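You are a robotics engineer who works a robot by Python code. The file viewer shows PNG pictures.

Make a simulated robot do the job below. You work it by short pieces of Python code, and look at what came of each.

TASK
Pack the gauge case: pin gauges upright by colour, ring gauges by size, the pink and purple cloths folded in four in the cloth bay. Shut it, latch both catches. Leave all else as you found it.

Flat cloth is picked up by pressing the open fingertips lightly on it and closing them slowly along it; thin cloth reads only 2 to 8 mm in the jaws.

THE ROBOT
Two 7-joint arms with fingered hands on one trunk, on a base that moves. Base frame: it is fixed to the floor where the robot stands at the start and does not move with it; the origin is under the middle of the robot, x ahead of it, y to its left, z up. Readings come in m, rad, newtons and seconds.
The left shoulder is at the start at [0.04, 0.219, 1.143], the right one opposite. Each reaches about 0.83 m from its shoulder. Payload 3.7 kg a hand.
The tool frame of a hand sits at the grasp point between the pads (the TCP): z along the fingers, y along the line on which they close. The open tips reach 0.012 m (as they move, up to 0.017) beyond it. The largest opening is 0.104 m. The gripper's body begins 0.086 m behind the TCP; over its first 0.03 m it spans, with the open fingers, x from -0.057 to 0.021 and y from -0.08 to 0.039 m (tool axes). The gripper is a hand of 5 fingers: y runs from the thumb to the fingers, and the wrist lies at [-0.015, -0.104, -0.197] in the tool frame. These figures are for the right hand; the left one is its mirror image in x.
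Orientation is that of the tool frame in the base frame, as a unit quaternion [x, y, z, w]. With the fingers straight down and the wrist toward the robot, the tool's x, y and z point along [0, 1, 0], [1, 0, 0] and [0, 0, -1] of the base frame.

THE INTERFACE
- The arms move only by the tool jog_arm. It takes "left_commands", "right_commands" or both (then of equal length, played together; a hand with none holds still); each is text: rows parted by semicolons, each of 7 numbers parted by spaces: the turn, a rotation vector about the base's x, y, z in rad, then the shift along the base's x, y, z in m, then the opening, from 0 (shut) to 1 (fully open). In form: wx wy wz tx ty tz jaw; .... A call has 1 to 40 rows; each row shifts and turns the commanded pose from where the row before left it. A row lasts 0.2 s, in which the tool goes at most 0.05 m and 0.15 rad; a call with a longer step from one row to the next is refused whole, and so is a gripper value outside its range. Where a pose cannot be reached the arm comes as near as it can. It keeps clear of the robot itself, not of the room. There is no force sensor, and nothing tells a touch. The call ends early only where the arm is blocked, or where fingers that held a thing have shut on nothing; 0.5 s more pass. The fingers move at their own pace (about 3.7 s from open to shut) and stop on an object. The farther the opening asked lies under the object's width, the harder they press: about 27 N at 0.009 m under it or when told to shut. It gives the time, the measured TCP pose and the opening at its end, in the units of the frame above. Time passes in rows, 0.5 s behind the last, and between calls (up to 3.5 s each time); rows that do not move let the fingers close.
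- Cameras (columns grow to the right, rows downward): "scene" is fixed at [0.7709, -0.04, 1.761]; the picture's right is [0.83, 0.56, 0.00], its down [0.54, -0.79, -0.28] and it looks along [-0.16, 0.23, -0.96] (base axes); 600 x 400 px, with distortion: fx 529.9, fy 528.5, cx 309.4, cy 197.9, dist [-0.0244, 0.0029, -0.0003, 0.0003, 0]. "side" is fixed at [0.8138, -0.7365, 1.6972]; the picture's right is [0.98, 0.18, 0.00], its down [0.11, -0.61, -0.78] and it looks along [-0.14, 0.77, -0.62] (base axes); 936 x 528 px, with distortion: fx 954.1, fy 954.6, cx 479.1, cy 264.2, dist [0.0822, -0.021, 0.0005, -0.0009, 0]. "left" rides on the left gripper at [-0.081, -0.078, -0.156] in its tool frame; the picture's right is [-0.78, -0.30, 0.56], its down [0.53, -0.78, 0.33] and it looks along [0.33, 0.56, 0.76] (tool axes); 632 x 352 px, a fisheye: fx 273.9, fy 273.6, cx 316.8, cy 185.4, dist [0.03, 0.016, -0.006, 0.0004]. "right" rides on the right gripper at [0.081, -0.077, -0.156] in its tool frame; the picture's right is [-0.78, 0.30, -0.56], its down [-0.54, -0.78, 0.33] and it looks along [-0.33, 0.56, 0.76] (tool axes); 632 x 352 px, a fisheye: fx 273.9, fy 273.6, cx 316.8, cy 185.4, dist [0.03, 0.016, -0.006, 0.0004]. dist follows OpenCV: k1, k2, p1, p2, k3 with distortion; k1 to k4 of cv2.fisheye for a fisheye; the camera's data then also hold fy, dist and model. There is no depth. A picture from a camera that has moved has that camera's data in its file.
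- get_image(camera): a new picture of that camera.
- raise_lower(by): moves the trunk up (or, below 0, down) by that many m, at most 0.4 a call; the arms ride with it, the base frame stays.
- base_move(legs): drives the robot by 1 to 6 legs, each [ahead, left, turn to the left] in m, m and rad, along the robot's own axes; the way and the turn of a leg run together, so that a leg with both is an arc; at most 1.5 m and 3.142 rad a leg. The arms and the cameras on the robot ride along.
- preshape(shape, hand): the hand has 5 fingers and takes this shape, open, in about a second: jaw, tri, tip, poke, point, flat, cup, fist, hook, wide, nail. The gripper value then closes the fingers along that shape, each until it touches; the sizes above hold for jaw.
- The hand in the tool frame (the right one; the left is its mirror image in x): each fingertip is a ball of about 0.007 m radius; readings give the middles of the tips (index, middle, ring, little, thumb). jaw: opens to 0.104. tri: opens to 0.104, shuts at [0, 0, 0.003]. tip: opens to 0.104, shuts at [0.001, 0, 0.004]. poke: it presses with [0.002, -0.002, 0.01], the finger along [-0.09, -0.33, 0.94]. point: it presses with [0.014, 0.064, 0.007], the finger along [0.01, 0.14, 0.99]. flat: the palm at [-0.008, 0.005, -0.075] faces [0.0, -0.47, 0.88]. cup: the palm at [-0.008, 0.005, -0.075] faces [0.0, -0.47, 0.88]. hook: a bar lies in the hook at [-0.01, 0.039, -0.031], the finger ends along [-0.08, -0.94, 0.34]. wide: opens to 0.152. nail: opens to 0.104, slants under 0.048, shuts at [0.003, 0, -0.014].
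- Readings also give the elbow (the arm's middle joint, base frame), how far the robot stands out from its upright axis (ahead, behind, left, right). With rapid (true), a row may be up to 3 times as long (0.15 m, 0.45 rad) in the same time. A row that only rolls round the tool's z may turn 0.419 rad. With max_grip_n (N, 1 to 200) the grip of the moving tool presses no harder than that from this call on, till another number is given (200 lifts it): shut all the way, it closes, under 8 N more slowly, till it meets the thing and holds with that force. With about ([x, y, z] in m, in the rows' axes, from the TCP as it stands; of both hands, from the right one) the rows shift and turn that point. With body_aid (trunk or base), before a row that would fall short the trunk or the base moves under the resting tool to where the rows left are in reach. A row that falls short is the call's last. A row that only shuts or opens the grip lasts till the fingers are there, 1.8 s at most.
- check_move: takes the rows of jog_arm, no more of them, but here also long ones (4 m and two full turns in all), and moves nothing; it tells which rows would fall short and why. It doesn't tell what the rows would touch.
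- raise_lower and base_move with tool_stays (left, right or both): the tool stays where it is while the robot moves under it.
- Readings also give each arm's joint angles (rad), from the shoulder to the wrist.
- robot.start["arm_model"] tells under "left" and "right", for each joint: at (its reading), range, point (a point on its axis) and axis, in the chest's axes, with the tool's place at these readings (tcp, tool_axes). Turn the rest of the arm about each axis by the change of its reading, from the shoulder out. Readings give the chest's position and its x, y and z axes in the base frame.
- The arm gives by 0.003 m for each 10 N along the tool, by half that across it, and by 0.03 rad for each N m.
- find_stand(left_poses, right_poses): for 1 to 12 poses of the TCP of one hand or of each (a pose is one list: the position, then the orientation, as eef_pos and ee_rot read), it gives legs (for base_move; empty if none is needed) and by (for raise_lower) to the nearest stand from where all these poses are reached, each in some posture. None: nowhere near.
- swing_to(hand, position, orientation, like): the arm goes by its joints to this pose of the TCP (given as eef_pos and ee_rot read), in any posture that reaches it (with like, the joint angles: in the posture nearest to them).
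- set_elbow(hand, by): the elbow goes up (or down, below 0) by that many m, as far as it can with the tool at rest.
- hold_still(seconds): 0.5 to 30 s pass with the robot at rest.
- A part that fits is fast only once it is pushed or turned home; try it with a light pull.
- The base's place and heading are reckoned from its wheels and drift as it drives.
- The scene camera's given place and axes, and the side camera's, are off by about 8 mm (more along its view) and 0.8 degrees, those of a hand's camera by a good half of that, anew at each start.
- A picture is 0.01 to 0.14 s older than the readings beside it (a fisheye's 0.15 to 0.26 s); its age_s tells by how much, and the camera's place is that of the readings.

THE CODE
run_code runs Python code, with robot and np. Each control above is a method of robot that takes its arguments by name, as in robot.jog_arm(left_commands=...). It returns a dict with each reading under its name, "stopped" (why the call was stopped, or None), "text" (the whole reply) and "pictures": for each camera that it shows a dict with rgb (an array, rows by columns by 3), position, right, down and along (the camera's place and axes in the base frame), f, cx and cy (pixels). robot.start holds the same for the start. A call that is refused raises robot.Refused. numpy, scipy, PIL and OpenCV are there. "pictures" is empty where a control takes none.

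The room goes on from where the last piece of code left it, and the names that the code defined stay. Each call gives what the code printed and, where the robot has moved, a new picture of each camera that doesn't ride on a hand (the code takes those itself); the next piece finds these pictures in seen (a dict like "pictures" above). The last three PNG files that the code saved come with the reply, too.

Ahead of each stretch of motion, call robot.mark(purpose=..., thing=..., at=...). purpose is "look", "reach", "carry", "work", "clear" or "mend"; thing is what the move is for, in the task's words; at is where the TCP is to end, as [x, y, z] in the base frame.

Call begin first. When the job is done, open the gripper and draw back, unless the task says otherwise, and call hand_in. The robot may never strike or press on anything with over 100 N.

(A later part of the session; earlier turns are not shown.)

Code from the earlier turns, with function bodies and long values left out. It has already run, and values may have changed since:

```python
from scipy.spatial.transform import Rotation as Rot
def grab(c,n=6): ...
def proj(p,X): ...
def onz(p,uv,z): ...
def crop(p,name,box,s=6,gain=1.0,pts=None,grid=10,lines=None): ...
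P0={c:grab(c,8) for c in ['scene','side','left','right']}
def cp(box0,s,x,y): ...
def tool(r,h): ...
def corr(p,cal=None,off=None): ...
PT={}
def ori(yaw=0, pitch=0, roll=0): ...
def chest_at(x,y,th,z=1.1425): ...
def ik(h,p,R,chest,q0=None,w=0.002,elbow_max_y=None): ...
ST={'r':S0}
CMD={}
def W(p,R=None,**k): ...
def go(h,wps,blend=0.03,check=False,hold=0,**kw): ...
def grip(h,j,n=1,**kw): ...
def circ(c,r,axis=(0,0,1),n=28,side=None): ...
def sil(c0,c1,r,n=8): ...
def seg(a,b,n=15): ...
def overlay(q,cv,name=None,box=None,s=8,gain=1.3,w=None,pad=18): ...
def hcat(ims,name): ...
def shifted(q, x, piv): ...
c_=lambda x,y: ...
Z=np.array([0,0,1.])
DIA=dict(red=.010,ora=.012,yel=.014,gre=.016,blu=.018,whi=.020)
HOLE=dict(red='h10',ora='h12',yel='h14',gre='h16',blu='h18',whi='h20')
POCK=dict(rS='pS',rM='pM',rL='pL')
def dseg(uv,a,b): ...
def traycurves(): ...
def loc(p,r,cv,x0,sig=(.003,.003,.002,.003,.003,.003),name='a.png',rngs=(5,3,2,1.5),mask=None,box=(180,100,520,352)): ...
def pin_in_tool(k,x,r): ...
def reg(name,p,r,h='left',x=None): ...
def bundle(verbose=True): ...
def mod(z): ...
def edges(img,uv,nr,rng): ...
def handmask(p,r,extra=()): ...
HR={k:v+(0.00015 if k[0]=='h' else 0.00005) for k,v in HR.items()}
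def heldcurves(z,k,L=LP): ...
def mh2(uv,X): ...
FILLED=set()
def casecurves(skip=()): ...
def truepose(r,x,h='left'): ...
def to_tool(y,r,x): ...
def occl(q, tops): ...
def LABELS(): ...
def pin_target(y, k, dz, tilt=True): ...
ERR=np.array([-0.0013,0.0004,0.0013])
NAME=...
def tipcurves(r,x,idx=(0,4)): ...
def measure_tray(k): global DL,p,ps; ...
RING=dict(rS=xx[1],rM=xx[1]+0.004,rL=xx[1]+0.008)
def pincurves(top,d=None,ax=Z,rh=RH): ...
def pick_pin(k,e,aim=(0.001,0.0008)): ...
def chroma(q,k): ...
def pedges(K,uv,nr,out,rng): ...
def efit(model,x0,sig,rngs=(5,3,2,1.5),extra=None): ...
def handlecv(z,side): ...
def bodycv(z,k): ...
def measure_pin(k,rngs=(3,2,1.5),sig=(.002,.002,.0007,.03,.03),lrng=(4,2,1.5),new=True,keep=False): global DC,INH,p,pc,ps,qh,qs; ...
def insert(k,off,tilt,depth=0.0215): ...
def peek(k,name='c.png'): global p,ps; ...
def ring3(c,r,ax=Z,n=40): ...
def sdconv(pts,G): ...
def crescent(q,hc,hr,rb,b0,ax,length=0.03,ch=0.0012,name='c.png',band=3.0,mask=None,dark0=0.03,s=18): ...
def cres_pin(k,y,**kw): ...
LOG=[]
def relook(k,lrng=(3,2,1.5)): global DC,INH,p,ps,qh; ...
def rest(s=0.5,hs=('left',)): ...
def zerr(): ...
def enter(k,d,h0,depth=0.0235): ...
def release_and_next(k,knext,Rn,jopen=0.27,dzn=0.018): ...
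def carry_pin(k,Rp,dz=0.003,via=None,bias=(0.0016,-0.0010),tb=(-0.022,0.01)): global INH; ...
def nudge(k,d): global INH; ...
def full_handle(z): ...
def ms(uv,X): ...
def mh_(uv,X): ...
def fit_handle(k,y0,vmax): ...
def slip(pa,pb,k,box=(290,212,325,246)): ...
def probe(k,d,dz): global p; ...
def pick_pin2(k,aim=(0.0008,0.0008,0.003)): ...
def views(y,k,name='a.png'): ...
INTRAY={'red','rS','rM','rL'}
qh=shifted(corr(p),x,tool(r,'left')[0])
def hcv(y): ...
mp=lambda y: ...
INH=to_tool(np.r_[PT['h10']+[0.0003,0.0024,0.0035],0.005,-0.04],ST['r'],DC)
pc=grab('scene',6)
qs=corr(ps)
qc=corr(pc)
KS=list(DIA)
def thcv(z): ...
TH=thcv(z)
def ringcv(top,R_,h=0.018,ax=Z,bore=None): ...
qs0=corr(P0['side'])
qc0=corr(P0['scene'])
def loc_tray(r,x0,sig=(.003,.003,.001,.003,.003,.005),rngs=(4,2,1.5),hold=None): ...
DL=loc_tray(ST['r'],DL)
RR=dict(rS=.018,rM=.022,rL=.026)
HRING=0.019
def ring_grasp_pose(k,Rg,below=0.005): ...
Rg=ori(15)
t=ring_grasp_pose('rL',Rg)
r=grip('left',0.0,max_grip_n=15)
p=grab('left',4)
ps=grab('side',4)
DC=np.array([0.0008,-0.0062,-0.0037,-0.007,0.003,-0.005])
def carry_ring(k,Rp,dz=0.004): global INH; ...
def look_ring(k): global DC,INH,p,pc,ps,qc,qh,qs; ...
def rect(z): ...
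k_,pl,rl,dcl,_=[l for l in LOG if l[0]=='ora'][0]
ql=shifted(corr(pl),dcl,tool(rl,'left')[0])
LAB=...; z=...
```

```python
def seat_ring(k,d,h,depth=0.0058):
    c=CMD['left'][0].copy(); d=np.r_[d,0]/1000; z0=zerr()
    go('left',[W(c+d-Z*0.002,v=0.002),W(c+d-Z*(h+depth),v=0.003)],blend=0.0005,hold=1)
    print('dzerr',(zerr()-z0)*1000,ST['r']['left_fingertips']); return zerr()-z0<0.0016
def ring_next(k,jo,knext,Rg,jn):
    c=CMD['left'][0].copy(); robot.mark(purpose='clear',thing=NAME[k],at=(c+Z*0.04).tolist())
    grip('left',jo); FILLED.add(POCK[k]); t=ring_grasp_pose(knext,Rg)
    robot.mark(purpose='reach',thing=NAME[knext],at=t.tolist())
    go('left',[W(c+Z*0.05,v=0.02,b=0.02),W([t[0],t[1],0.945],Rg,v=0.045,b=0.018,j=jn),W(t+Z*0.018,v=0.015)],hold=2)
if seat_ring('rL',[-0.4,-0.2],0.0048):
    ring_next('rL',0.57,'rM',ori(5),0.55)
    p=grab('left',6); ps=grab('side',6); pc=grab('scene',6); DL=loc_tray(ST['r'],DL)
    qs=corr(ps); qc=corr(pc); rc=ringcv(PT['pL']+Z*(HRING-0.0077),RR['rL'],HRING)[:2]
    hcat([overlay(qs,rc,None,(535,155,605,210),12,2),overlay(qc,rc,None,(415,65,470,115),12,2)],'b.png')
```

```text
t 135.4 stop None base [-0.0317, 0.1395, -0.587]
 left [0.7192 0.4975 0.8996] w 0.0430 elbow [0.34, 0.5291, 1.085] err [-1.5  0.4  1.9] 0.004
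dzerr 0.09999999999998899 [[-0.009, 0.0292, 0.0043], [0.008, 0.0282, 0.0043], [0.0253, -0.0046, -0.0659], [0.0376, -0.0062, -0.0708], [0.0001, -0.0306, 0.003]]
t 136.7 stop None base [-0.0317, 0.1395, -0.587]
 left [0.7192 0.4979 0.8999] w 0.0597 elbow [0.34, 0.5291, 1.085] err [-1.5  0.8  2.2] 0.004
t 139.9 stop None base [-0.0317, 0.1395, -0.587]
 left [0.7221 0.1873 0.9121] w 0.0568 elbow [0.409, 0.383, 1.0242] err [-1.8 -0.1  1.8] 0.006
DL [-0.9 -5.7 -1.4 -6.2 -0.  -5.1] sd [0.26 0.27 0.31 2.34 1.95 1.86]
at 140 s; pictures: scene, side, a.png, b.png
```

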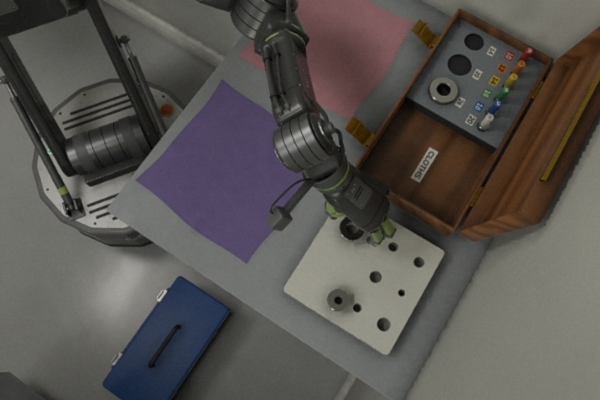

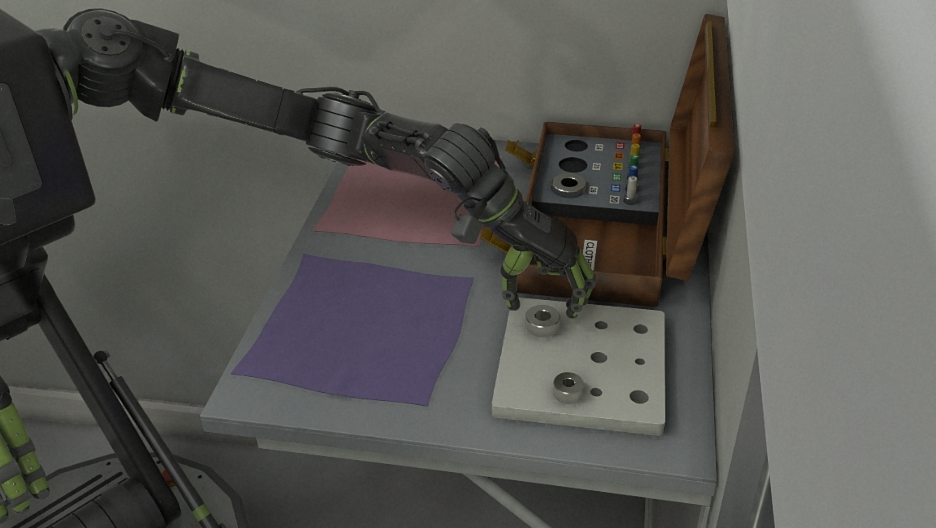

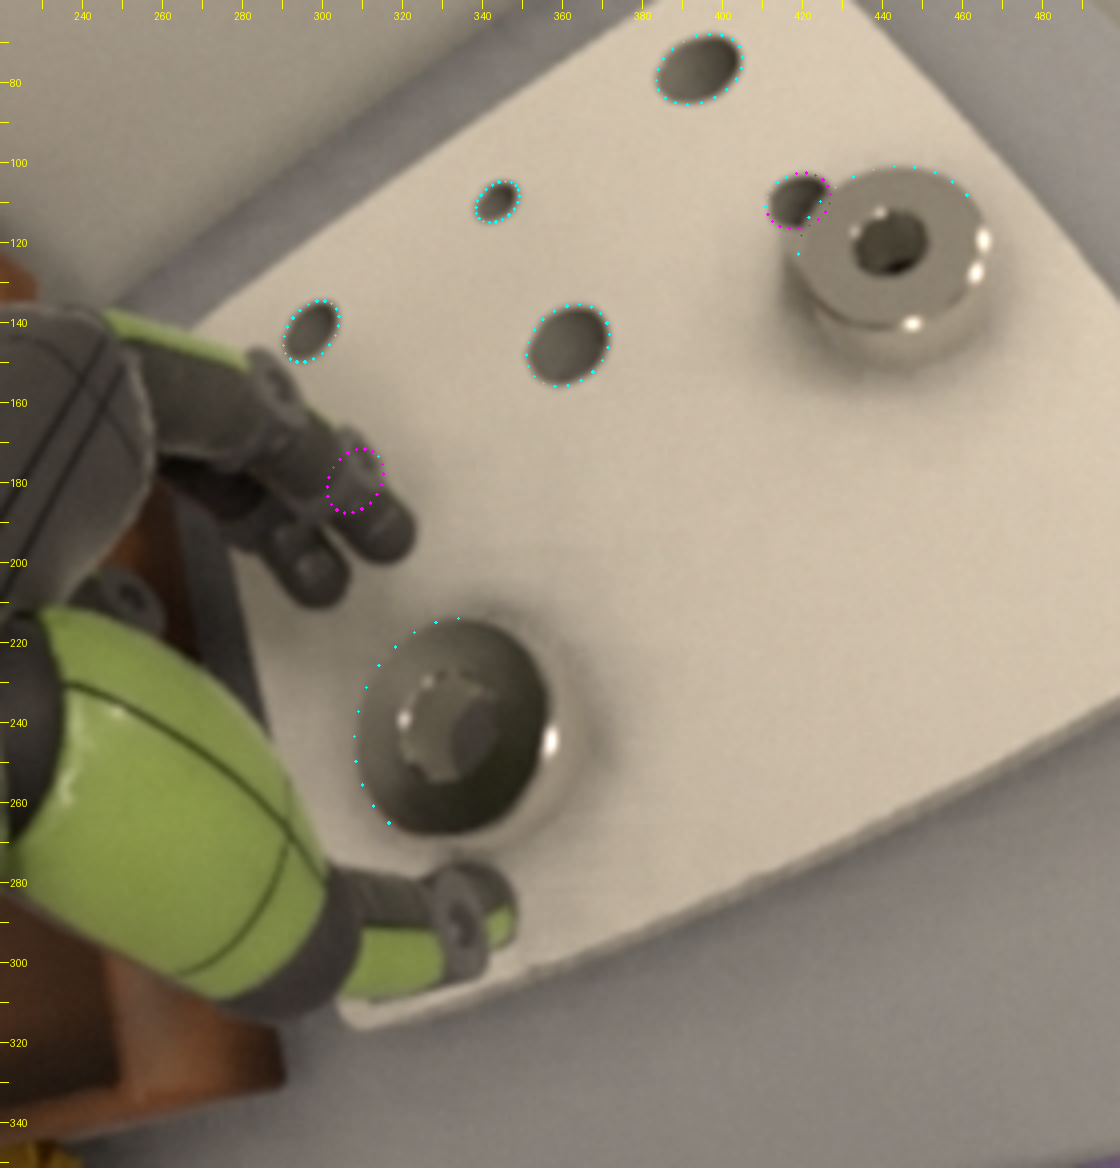

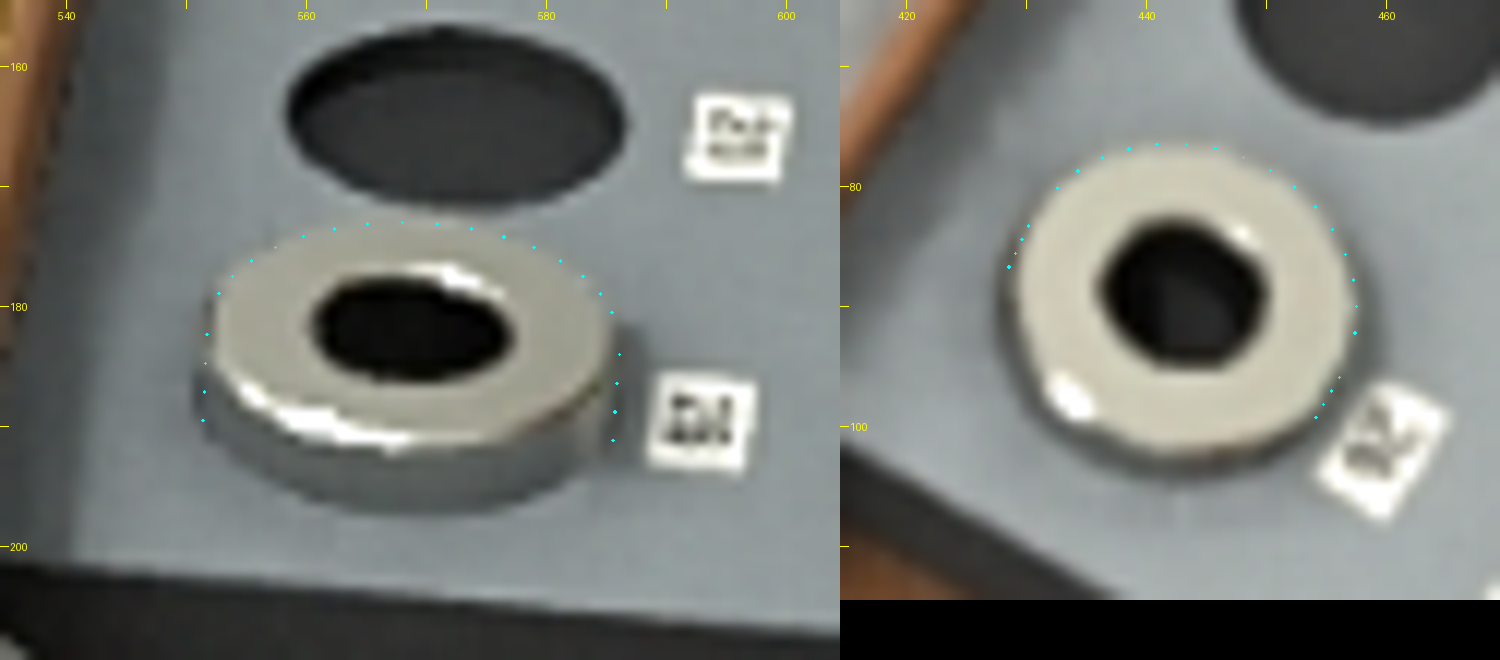

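```python
t=ring_grasp_pose('rM',ori(5)); c=CMD['left'][0].copy()
go('left',[W([t[0],t[1],c[2]-0.005],v=0.006),W(t,v=0.01)],blend=0.003)
r=grip('left',0.0,max_grip_n=15); print(r['left_fingertips']); INTRAY.discard('rM')
carry_ring('rM',ori(25)); y=look_ring('rM')
```

```text
t 140.9 stop None base [-0.0317, 0.1395, -0.587]
 left [0.7204 0.1874 0.8945] w 0.0568 elbow [0.4059, 0.3879, 1.02] err [-2.3  0.5  1.8] 0.006
t 142.6 stop None base [-0.0317, 0.1395, -0.587]
 left [0.7202 0.1875 0.8945] w 0.0345 elbow [0.4059, 0.3879, 1.02] err [-2.5  0.6  1.8] 0.006
[[-0.0087, 0.0253, 0.0041], [0.0093, 0.0238, 0.004], [0.0246, -0.0067, -0.0605], [0.0358, -0.0076, -0.0673], [-0.0002, -0.0271, 0.0032]]
t 146.8 stop None base [-0.0317, 0.1395, -0.587]
 left [0.7161 0.5649 0.911 ] w 0.0351 elbow [0.321, 0.552, 1.1331] err [-2.   0.6  1.9] 0.002
DC [ 2.  -6.  -2.9 -8.4  1.5 -3.9] [0.19 0.17 0.33 2.5  2.68 1.76] predicted [ 0.06 -0.47  5.06] [-0.    -0.001  1.   ]
crescent offset [-1.7  -1.36  5.06] hole shift [-0.01 -0.15] blur 0.74 rms 1.27
crescent offset [-0.86 -1.53  5.06] hole shift [-0.06 -0.39] blur 0.12 rms 2.31
at 147 s; pictures: scene, side, a.png, c.png, b.png
```

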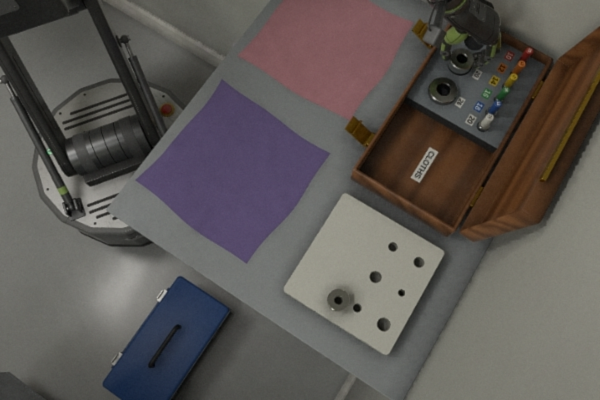

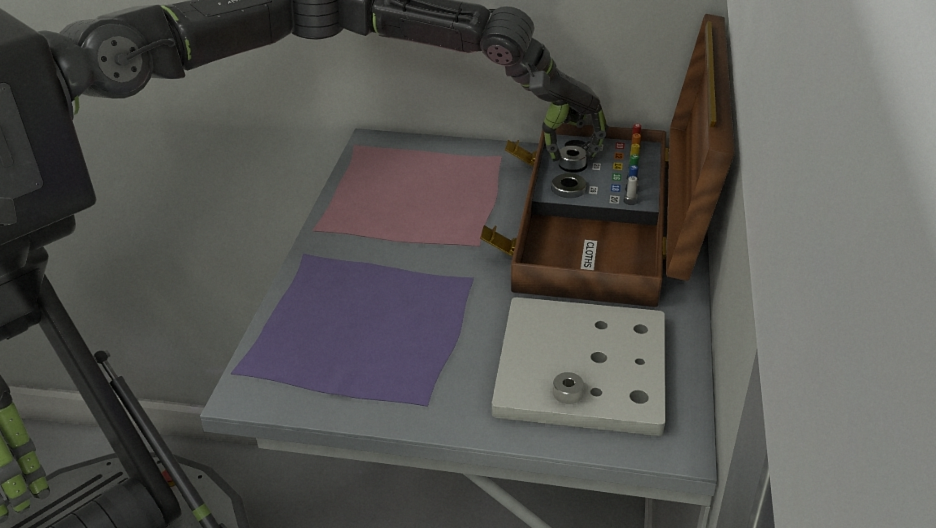

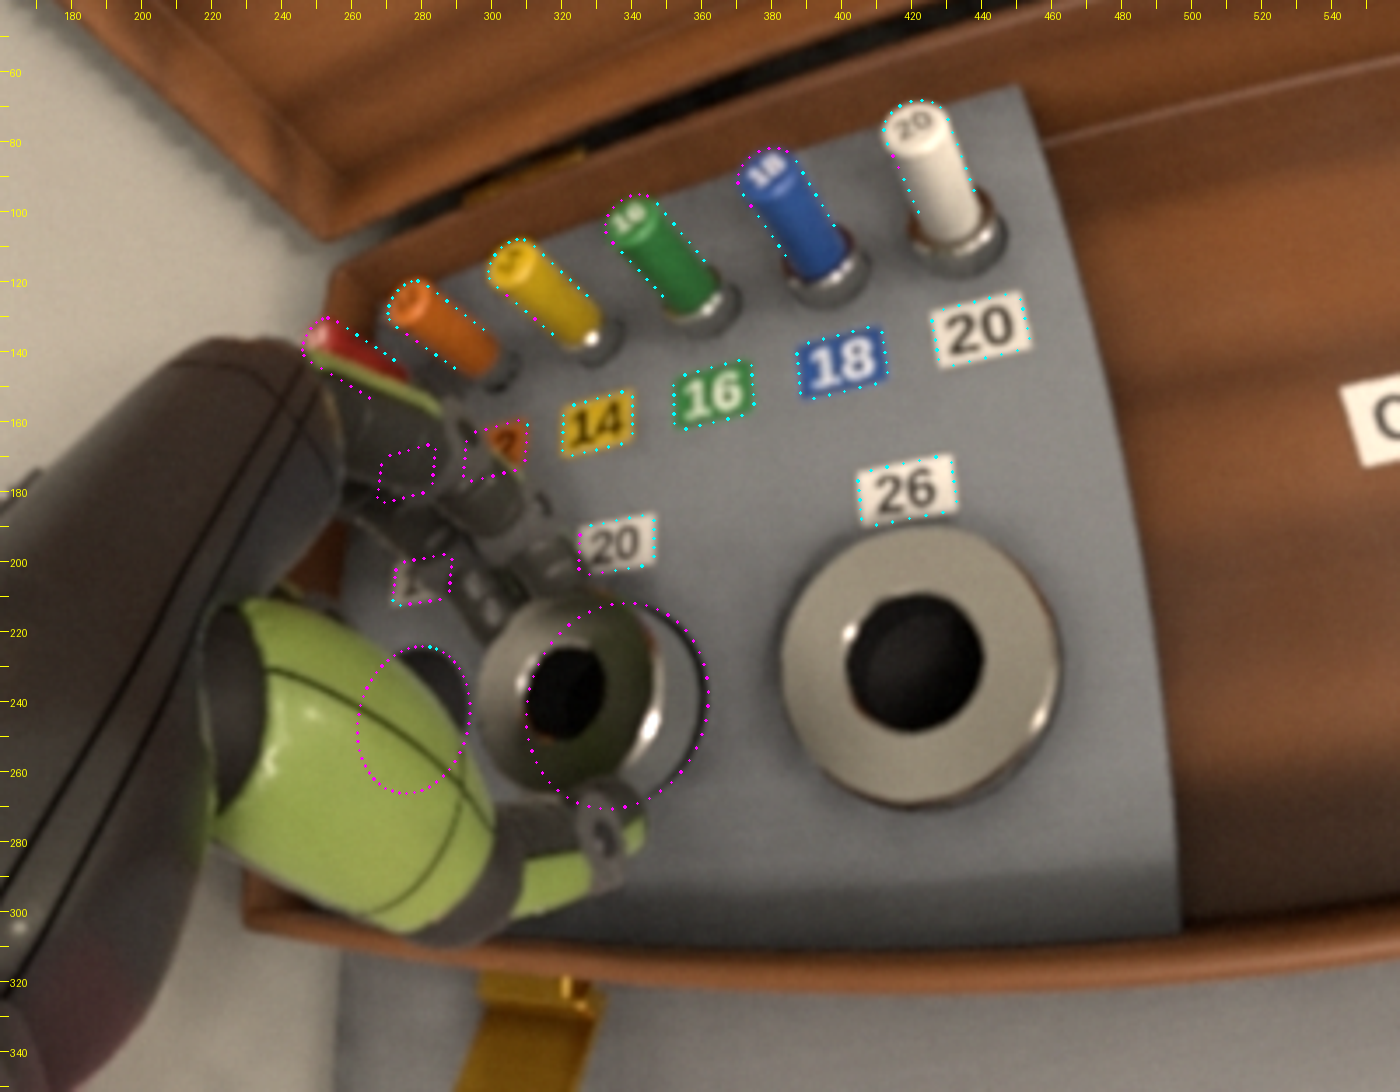

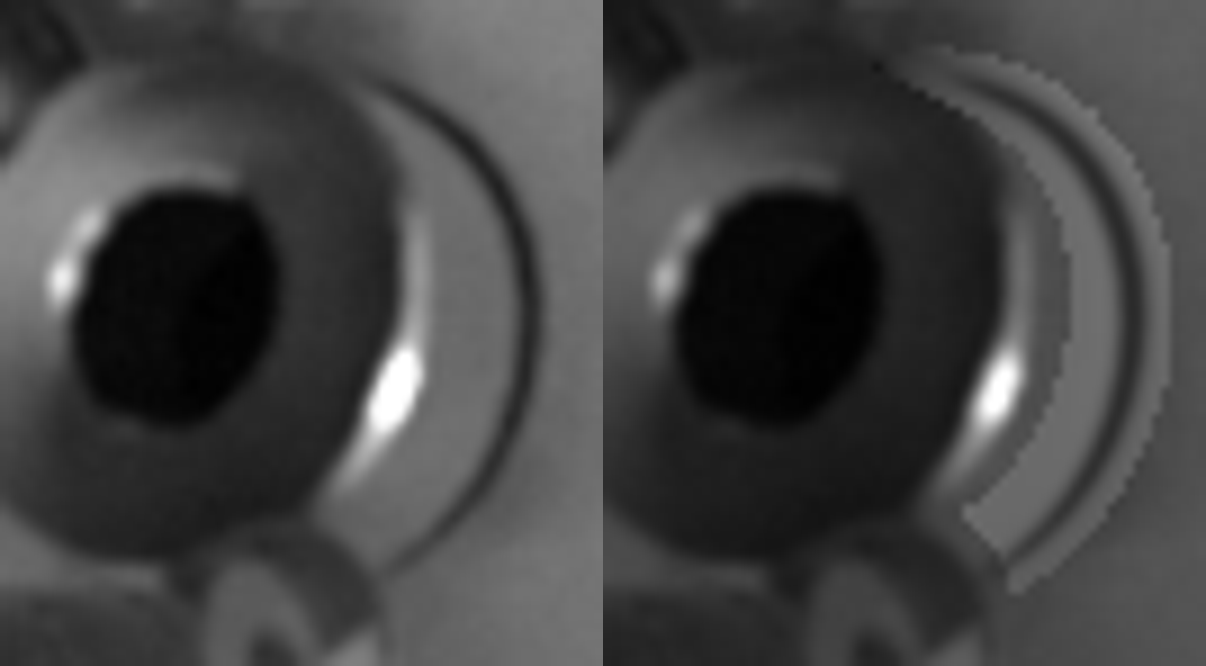

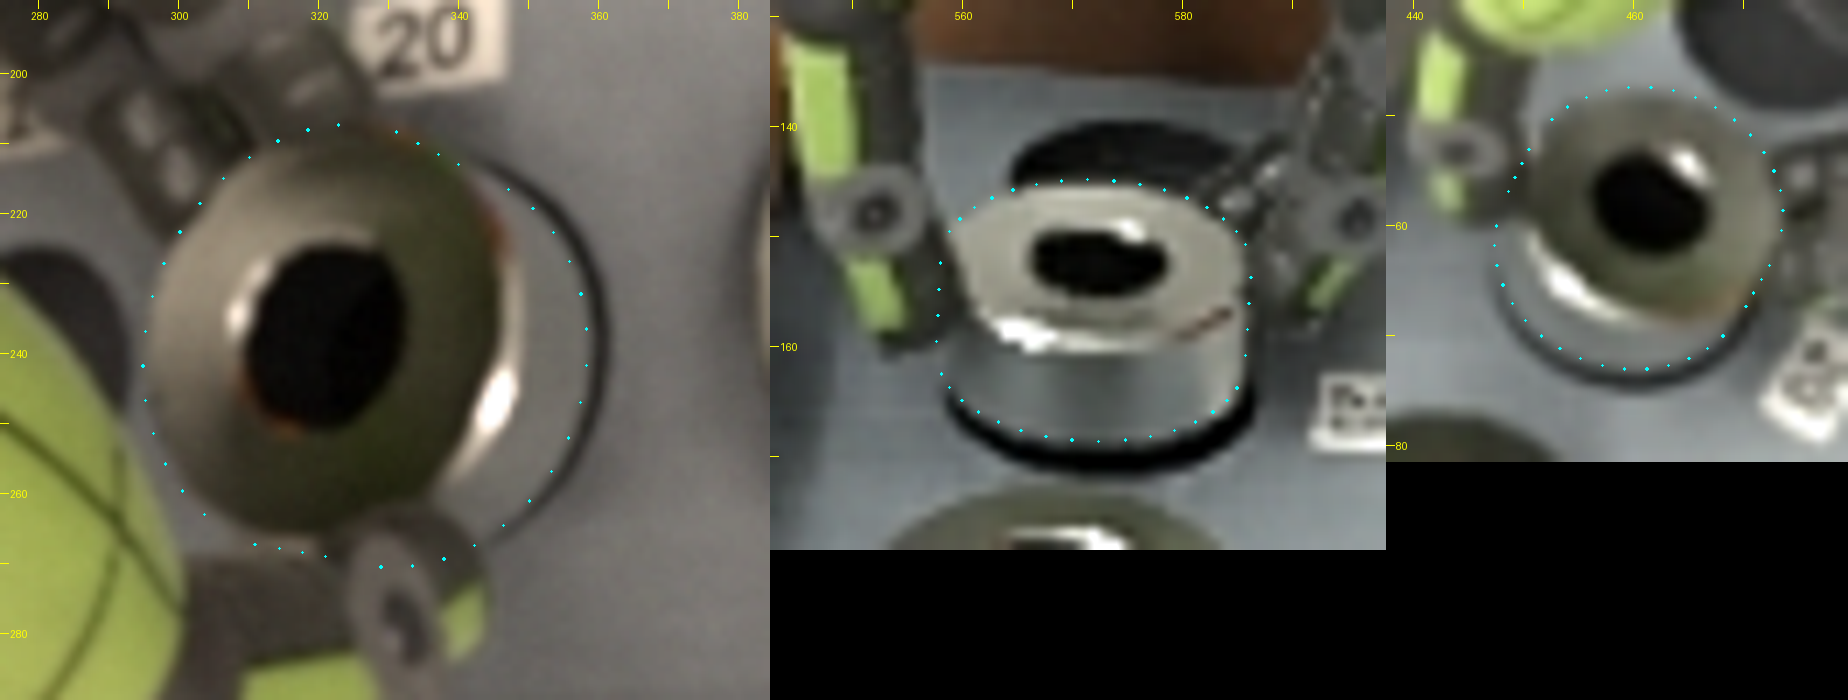

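```python
robot.mark(purpose='carry',thing=NAME['rM'],at=(CMD['left'][0]-Z*0.01).tolist())
ok=seat_ring('rM',[1.1,0.9],0.0045); print(ok)
ps=grab('side',6); qs=corr(ps); p=grab('left',4)
u=proj(qs,PT['pM'])[0].astype(int)
hcat([crop(ps,None,(u[0]-50,u[1]-50,u[0]+50,u[1]+30),7,2.0),crop(p,None,(250,150,410,300),4,1.6)],'b.png')
```

```text
t 148.1 stop None base [-0.0317, 0.1395, -0.587]
 left [0.7174 0.5659 0.9002] w 0.0349 elbow [0.3219, 0.5509, 1.1269] err [-1.8  0.7  1.4] 0.002
dzerr -0.500000000000056 [[-0.0086, 0.0257, 0.0046], [0.0093, 0.0238, 0.004], [0.025, -0.004, -0.0663], [0.0369, -0.0053, -0.0718], [-0.001, -0.0279, 0.0033]]
True
at 148 s; pictures: scene, side, b.png
```

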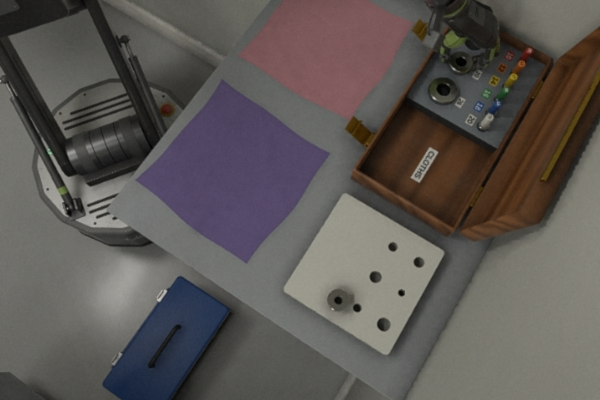

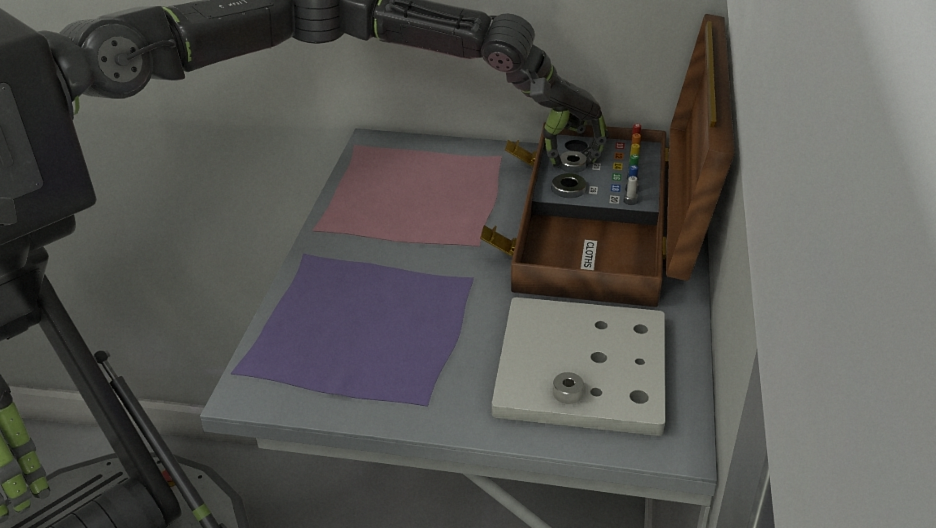

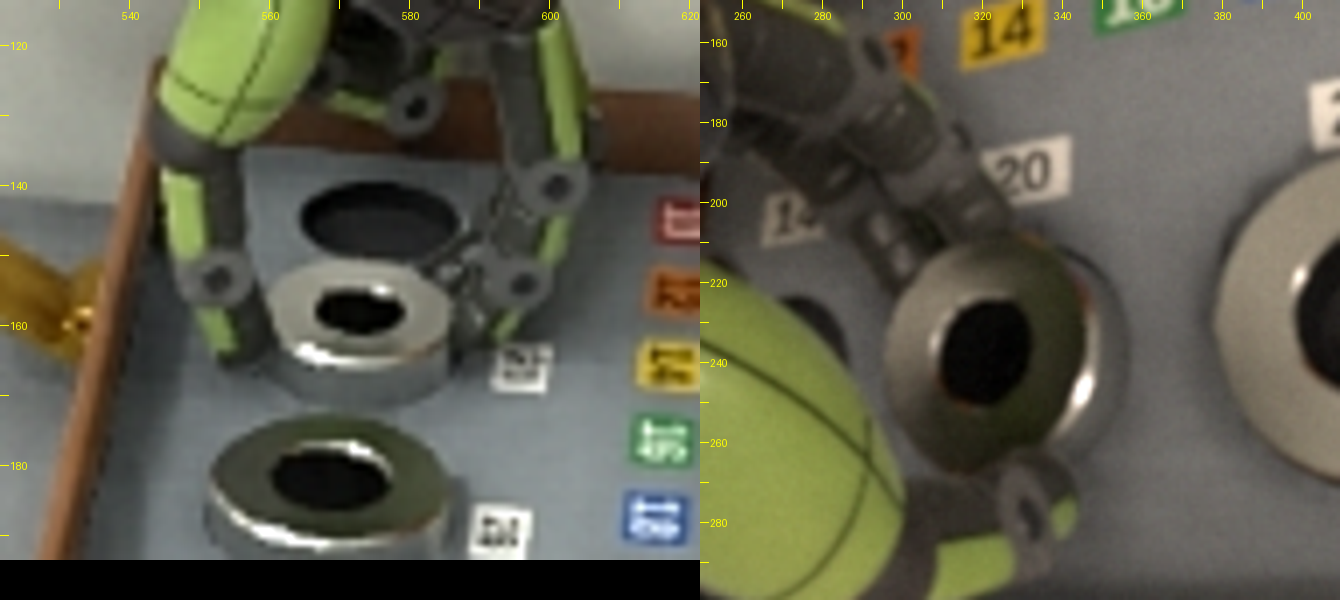

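```python
Rg=ori(-22,0,15); Rp=ori(-6,0,15)
ch=chest_at(-0.0317,0.1395,np.degrees(-0.587)) 
for P_,R_ in((PT['rS'],Rg),(PT['pS']+Z*0.02,Rp)):
    q_,e_,J=ik('left',P_,R_,ch); print(np.round(q_,2),e_,J[3].round(3),J[5].round(3))
ring_next('rM',0.49,'rS',Rg,0.47)
p=grab('left',6); ps=grab('side',6); DL=loc_tray(ST['r'],np.r_[-0.0015,-0.006,-0.001,DL[3:]])
qs=corr(ps); u=proj(qs,PT['pM'])[0].astype(int); v=proj(qs,PT['rS'])[0].astype(int)
hcat([crop(ps,None,(u[0]-50,u[1]-40,u[0]+50,u[1]+50),7,2.0),crop(ps,None,(v[0]-50,v[1]-60,v[0]+50,v[1]+30),7,1.5)],'b.png')
```

```text
[ 1.25  0.47 -0.89  0.74  0.54 -1.15  0.32] 0.00012270664461922184 [0.425 0.254 1.064] [0.655 0.074 1.088]
[ 0.66  1.5  -0.73  0.85  1.46 -0.8  -0.24] 0.00012024763112217368 [0.323 0.545 1.125] [0.611 0.593 1.099]
t 149.4 stop None base [-0.0317, 0.1395, -0.587]
 left [0.7172 0.5657 0.901 ] w 0.0509 elbow [0.3219, 0.5509, 1.1269] err [-2.   0.5  2.2] 0.002
t 154.1 stop None base [-0.0317, 0.1395, -0.587]
 left [0.765  0.0736 0.913 ] w 0.0492 elbow [0.4288, 0.2629, 1.0529] err [-2.6  0.2  2.4] 0.006
DL [-2.  -5.3 -0.8 -6.1 -0.  -4.6] sd [0.32 0.55 0.46 2.17 2.9  3.02]
at 154 s; pictures: scene, side, a.png, b.png
```

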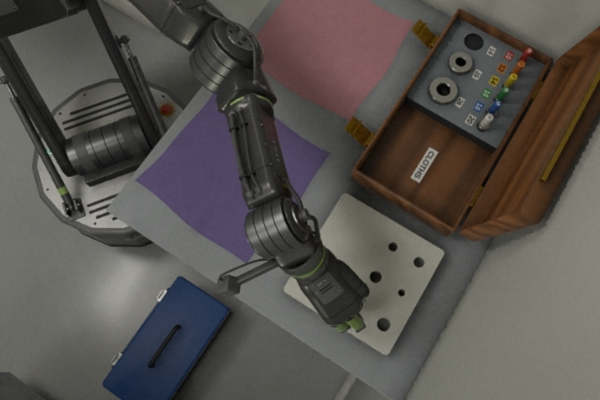

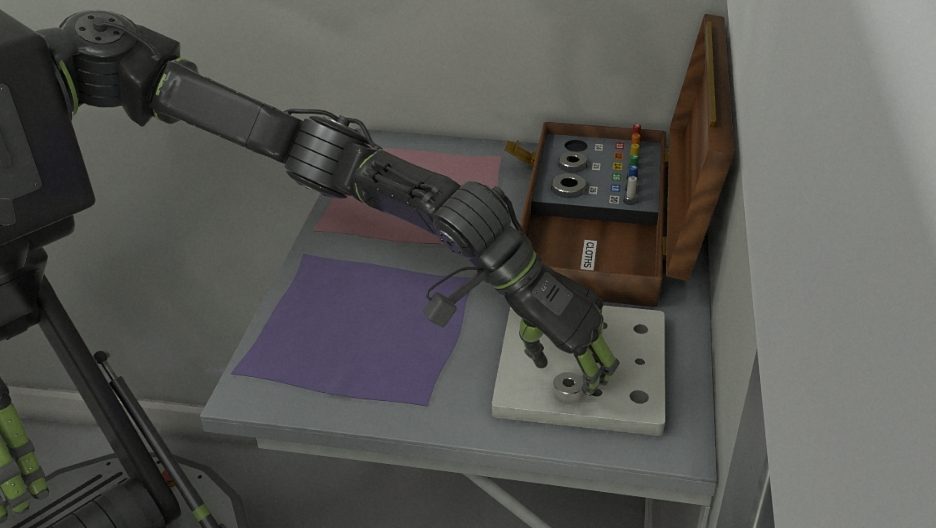

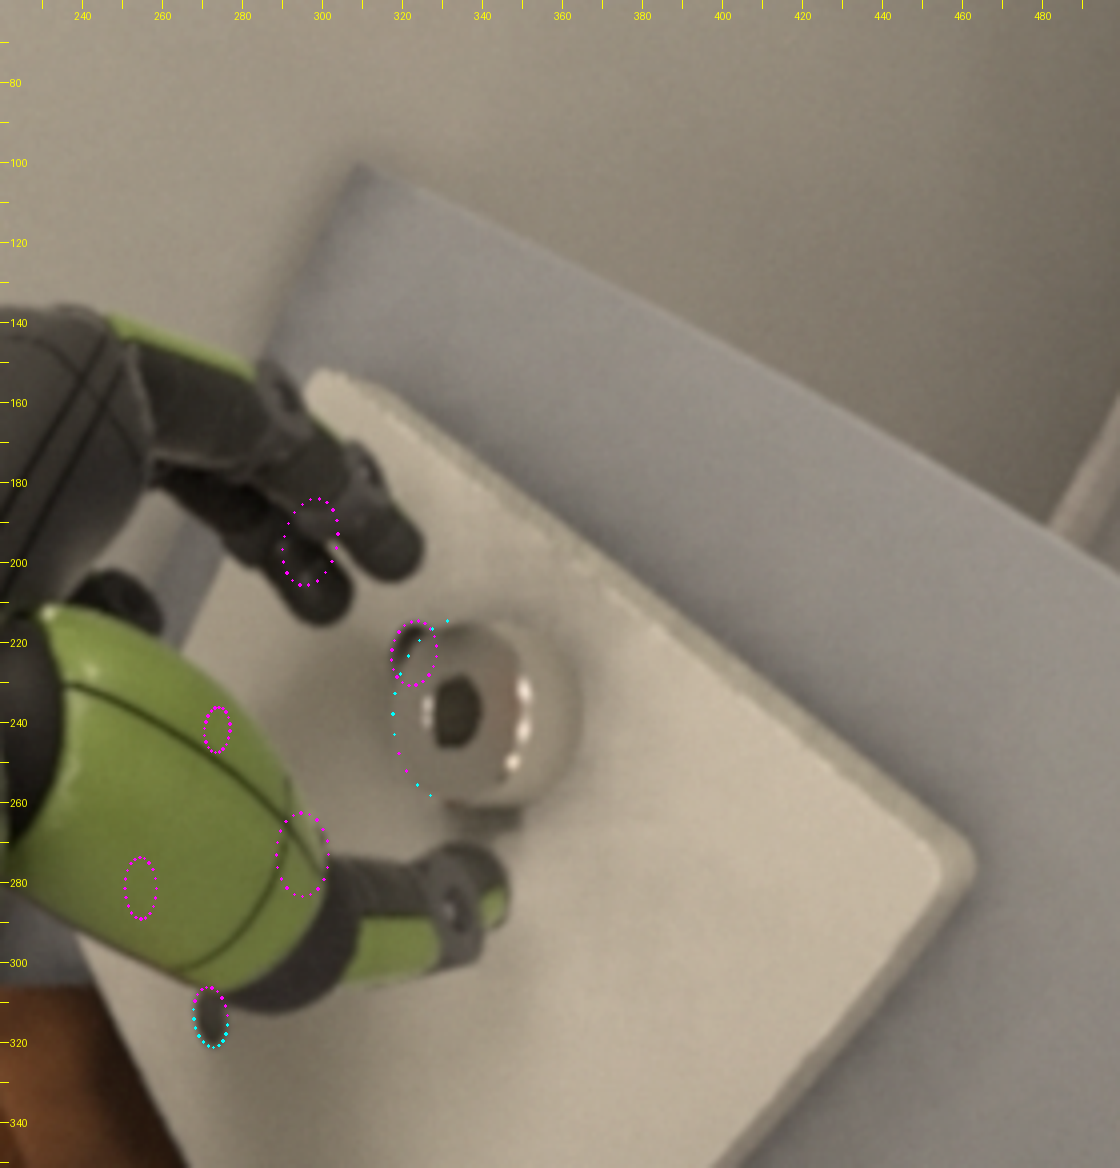

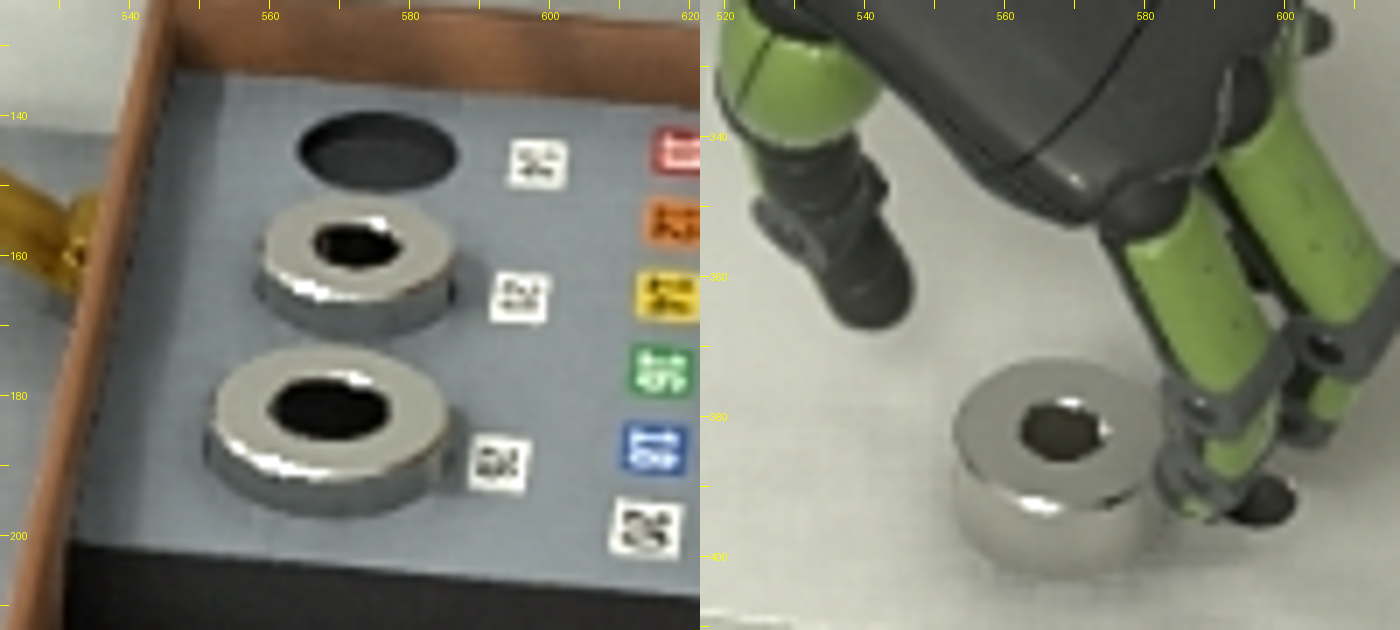

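```python
ERR=tool(ST['r'],'left')[0]-CMD['left'][0]; print(ERR)
t=ring_grasp_pose('rS',Rg,below=0.0052); print(t, CMD['left'][0])
robot.mark(purpose='reach',thing=NAME['rS'],at=t.tolist())
go('left',[W(t,v=0.01)])
r=grip('left',0.0,max_grip_n=15); print(r['left_fingertips'])
r=rest()
print(r['left_fingertips'])
p=grab('left',6); ps=grab('side',6); qs=corr(ps); v=proj(qs,PT['rS'])[0].astype(int)
rc=ringcv(PT['rS'],RR['rS'],HRING,Z)
hcat([overlay(shifted(corr(p),DL,tool(r,'left')[0]),rc,None,(275,190,385,290),7,1.4),overlay(qs,rc,None,(v[0]-35,v[1]-35,v[0]+35,v[1]+30),10,1.5)],'b.png')
```

```text
[-0.0026  0.0002  0.0024]
[0.7699 0.0731 0.8907] [0.7676 0.0734 0.9106]
t 155.2 stop None base [-0.0317, 0.1395, -0.587]
 left [0.7675 0.0738 0.8929] w 0.0492 elbow [0.427, 0.261, 1.0471] err [-2.4  0.7  2.2] 0.007
t 156.7 stop None base [-0.0317, 0.1395, -0.587]
 left [0.7681 0.0739 0.8928] w 0.0264 elbow [0.4269, 0.2599, 1.0469] err [-1.8  0.8  2.1] 0.007
[[-0.0098, 0.018, 0.004], [0.0089, 0.0182, 0.0038], [0.0254, -0.0078, -0.0591], [0.036, -0.0084, -0.0661], [0.0002, -0.025, 0.0028]]
t 157.2 stop None base [-0.0317, 0.1395, -0.587]
 left [0.7681 0.0739 0.8927] w 0.0273 elbow [0.4269, 0.2599, 1.0469] err [-1.8  0.8  2. ] 0.007
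[[-0.0091, 0.0181, 0.0038], [0.0089, 0.0182, 0.0038], [0.0258, -0.0059, -0.0641], [0.0363, -0.0072, -0.0685], [0.0002, -0.025, 0.0028]]
at 157 s; pictures: scene, side, b.png
```

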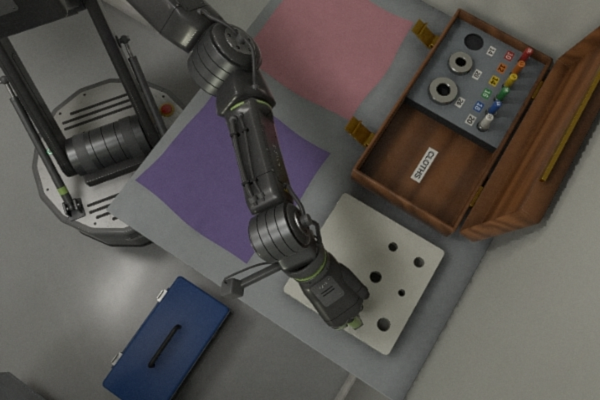

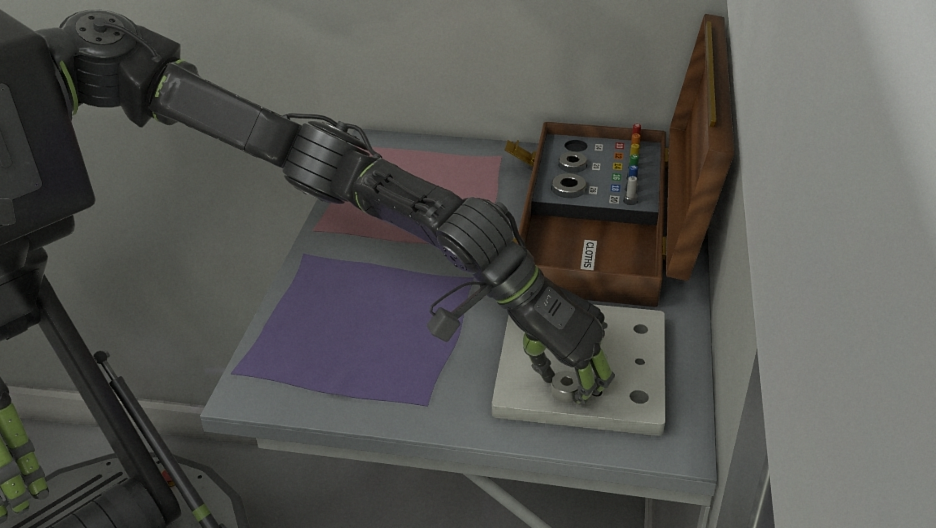

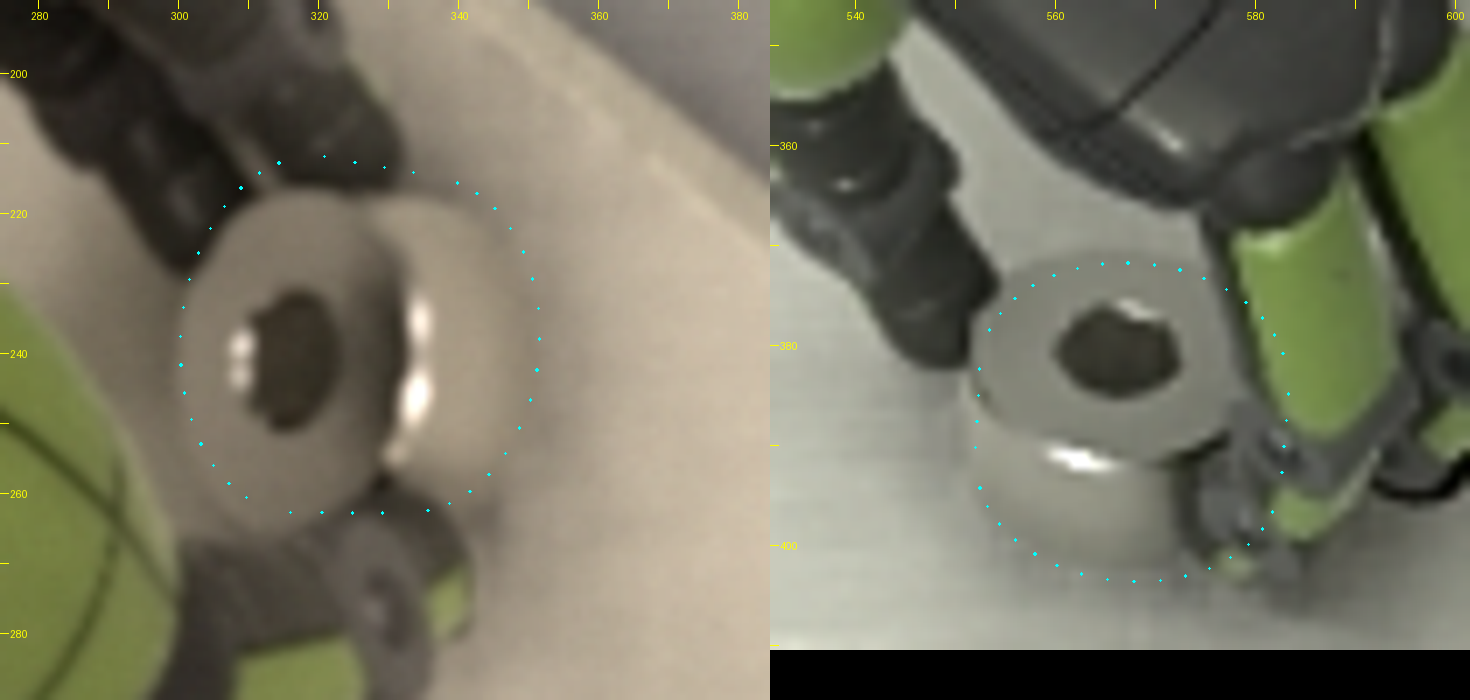

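```python
Rr=tool(ST['r'],'left')[1]; d=-0.0024*Rr[:,1]; d[2]=0
PT['rS0']=PT['rS'].copy(); PT['rS']=PT['rS']+d
INTRAY.discard('rS'); ERR=np.array([-0.002,0.0006,0.002])
r=carry_ring('rS',Rp,dz=0.005)
y=look_ring('rS'); print(ST['r']['left_fingertips'])
```

```text
t 162.8 stop None base [-0.0317, 0.1395, -0.587]
 left [0.7192 0.6233 0.9101] w 0.0272 elbow [0.32, 0.5531, 1.1361] err [-1.8 -0.1  2.4] 0.004
DC [ 2.7 -5.3 -3.4 -7.   2.  -5.3] [0.25 0.17 0.28 2.11 2.64 1.96] predicted [ 0.94 -0.01  4.96] [-0.002 -0.001  1.   ]
crescent offset [0.93 1.14 4.96] hole shift [0.33 0.44] blur 0.76 rms 0.85
crescent offset [0.99 1.84 4.96] hole shift [ 0.07 -0.97] blur 0.2 rms 2.93
[[-0.0091, 0.0181, 0.0038], [0.0089, 0.0182, 0.0038], [0.0249, -0.0038, -0.0657], [0.0373, -0.0057, -0.0697], [-0.0016, -0.025, 0.0025]]
at 163 s; pictures: scene, side, a.png, c.png, b.png
```

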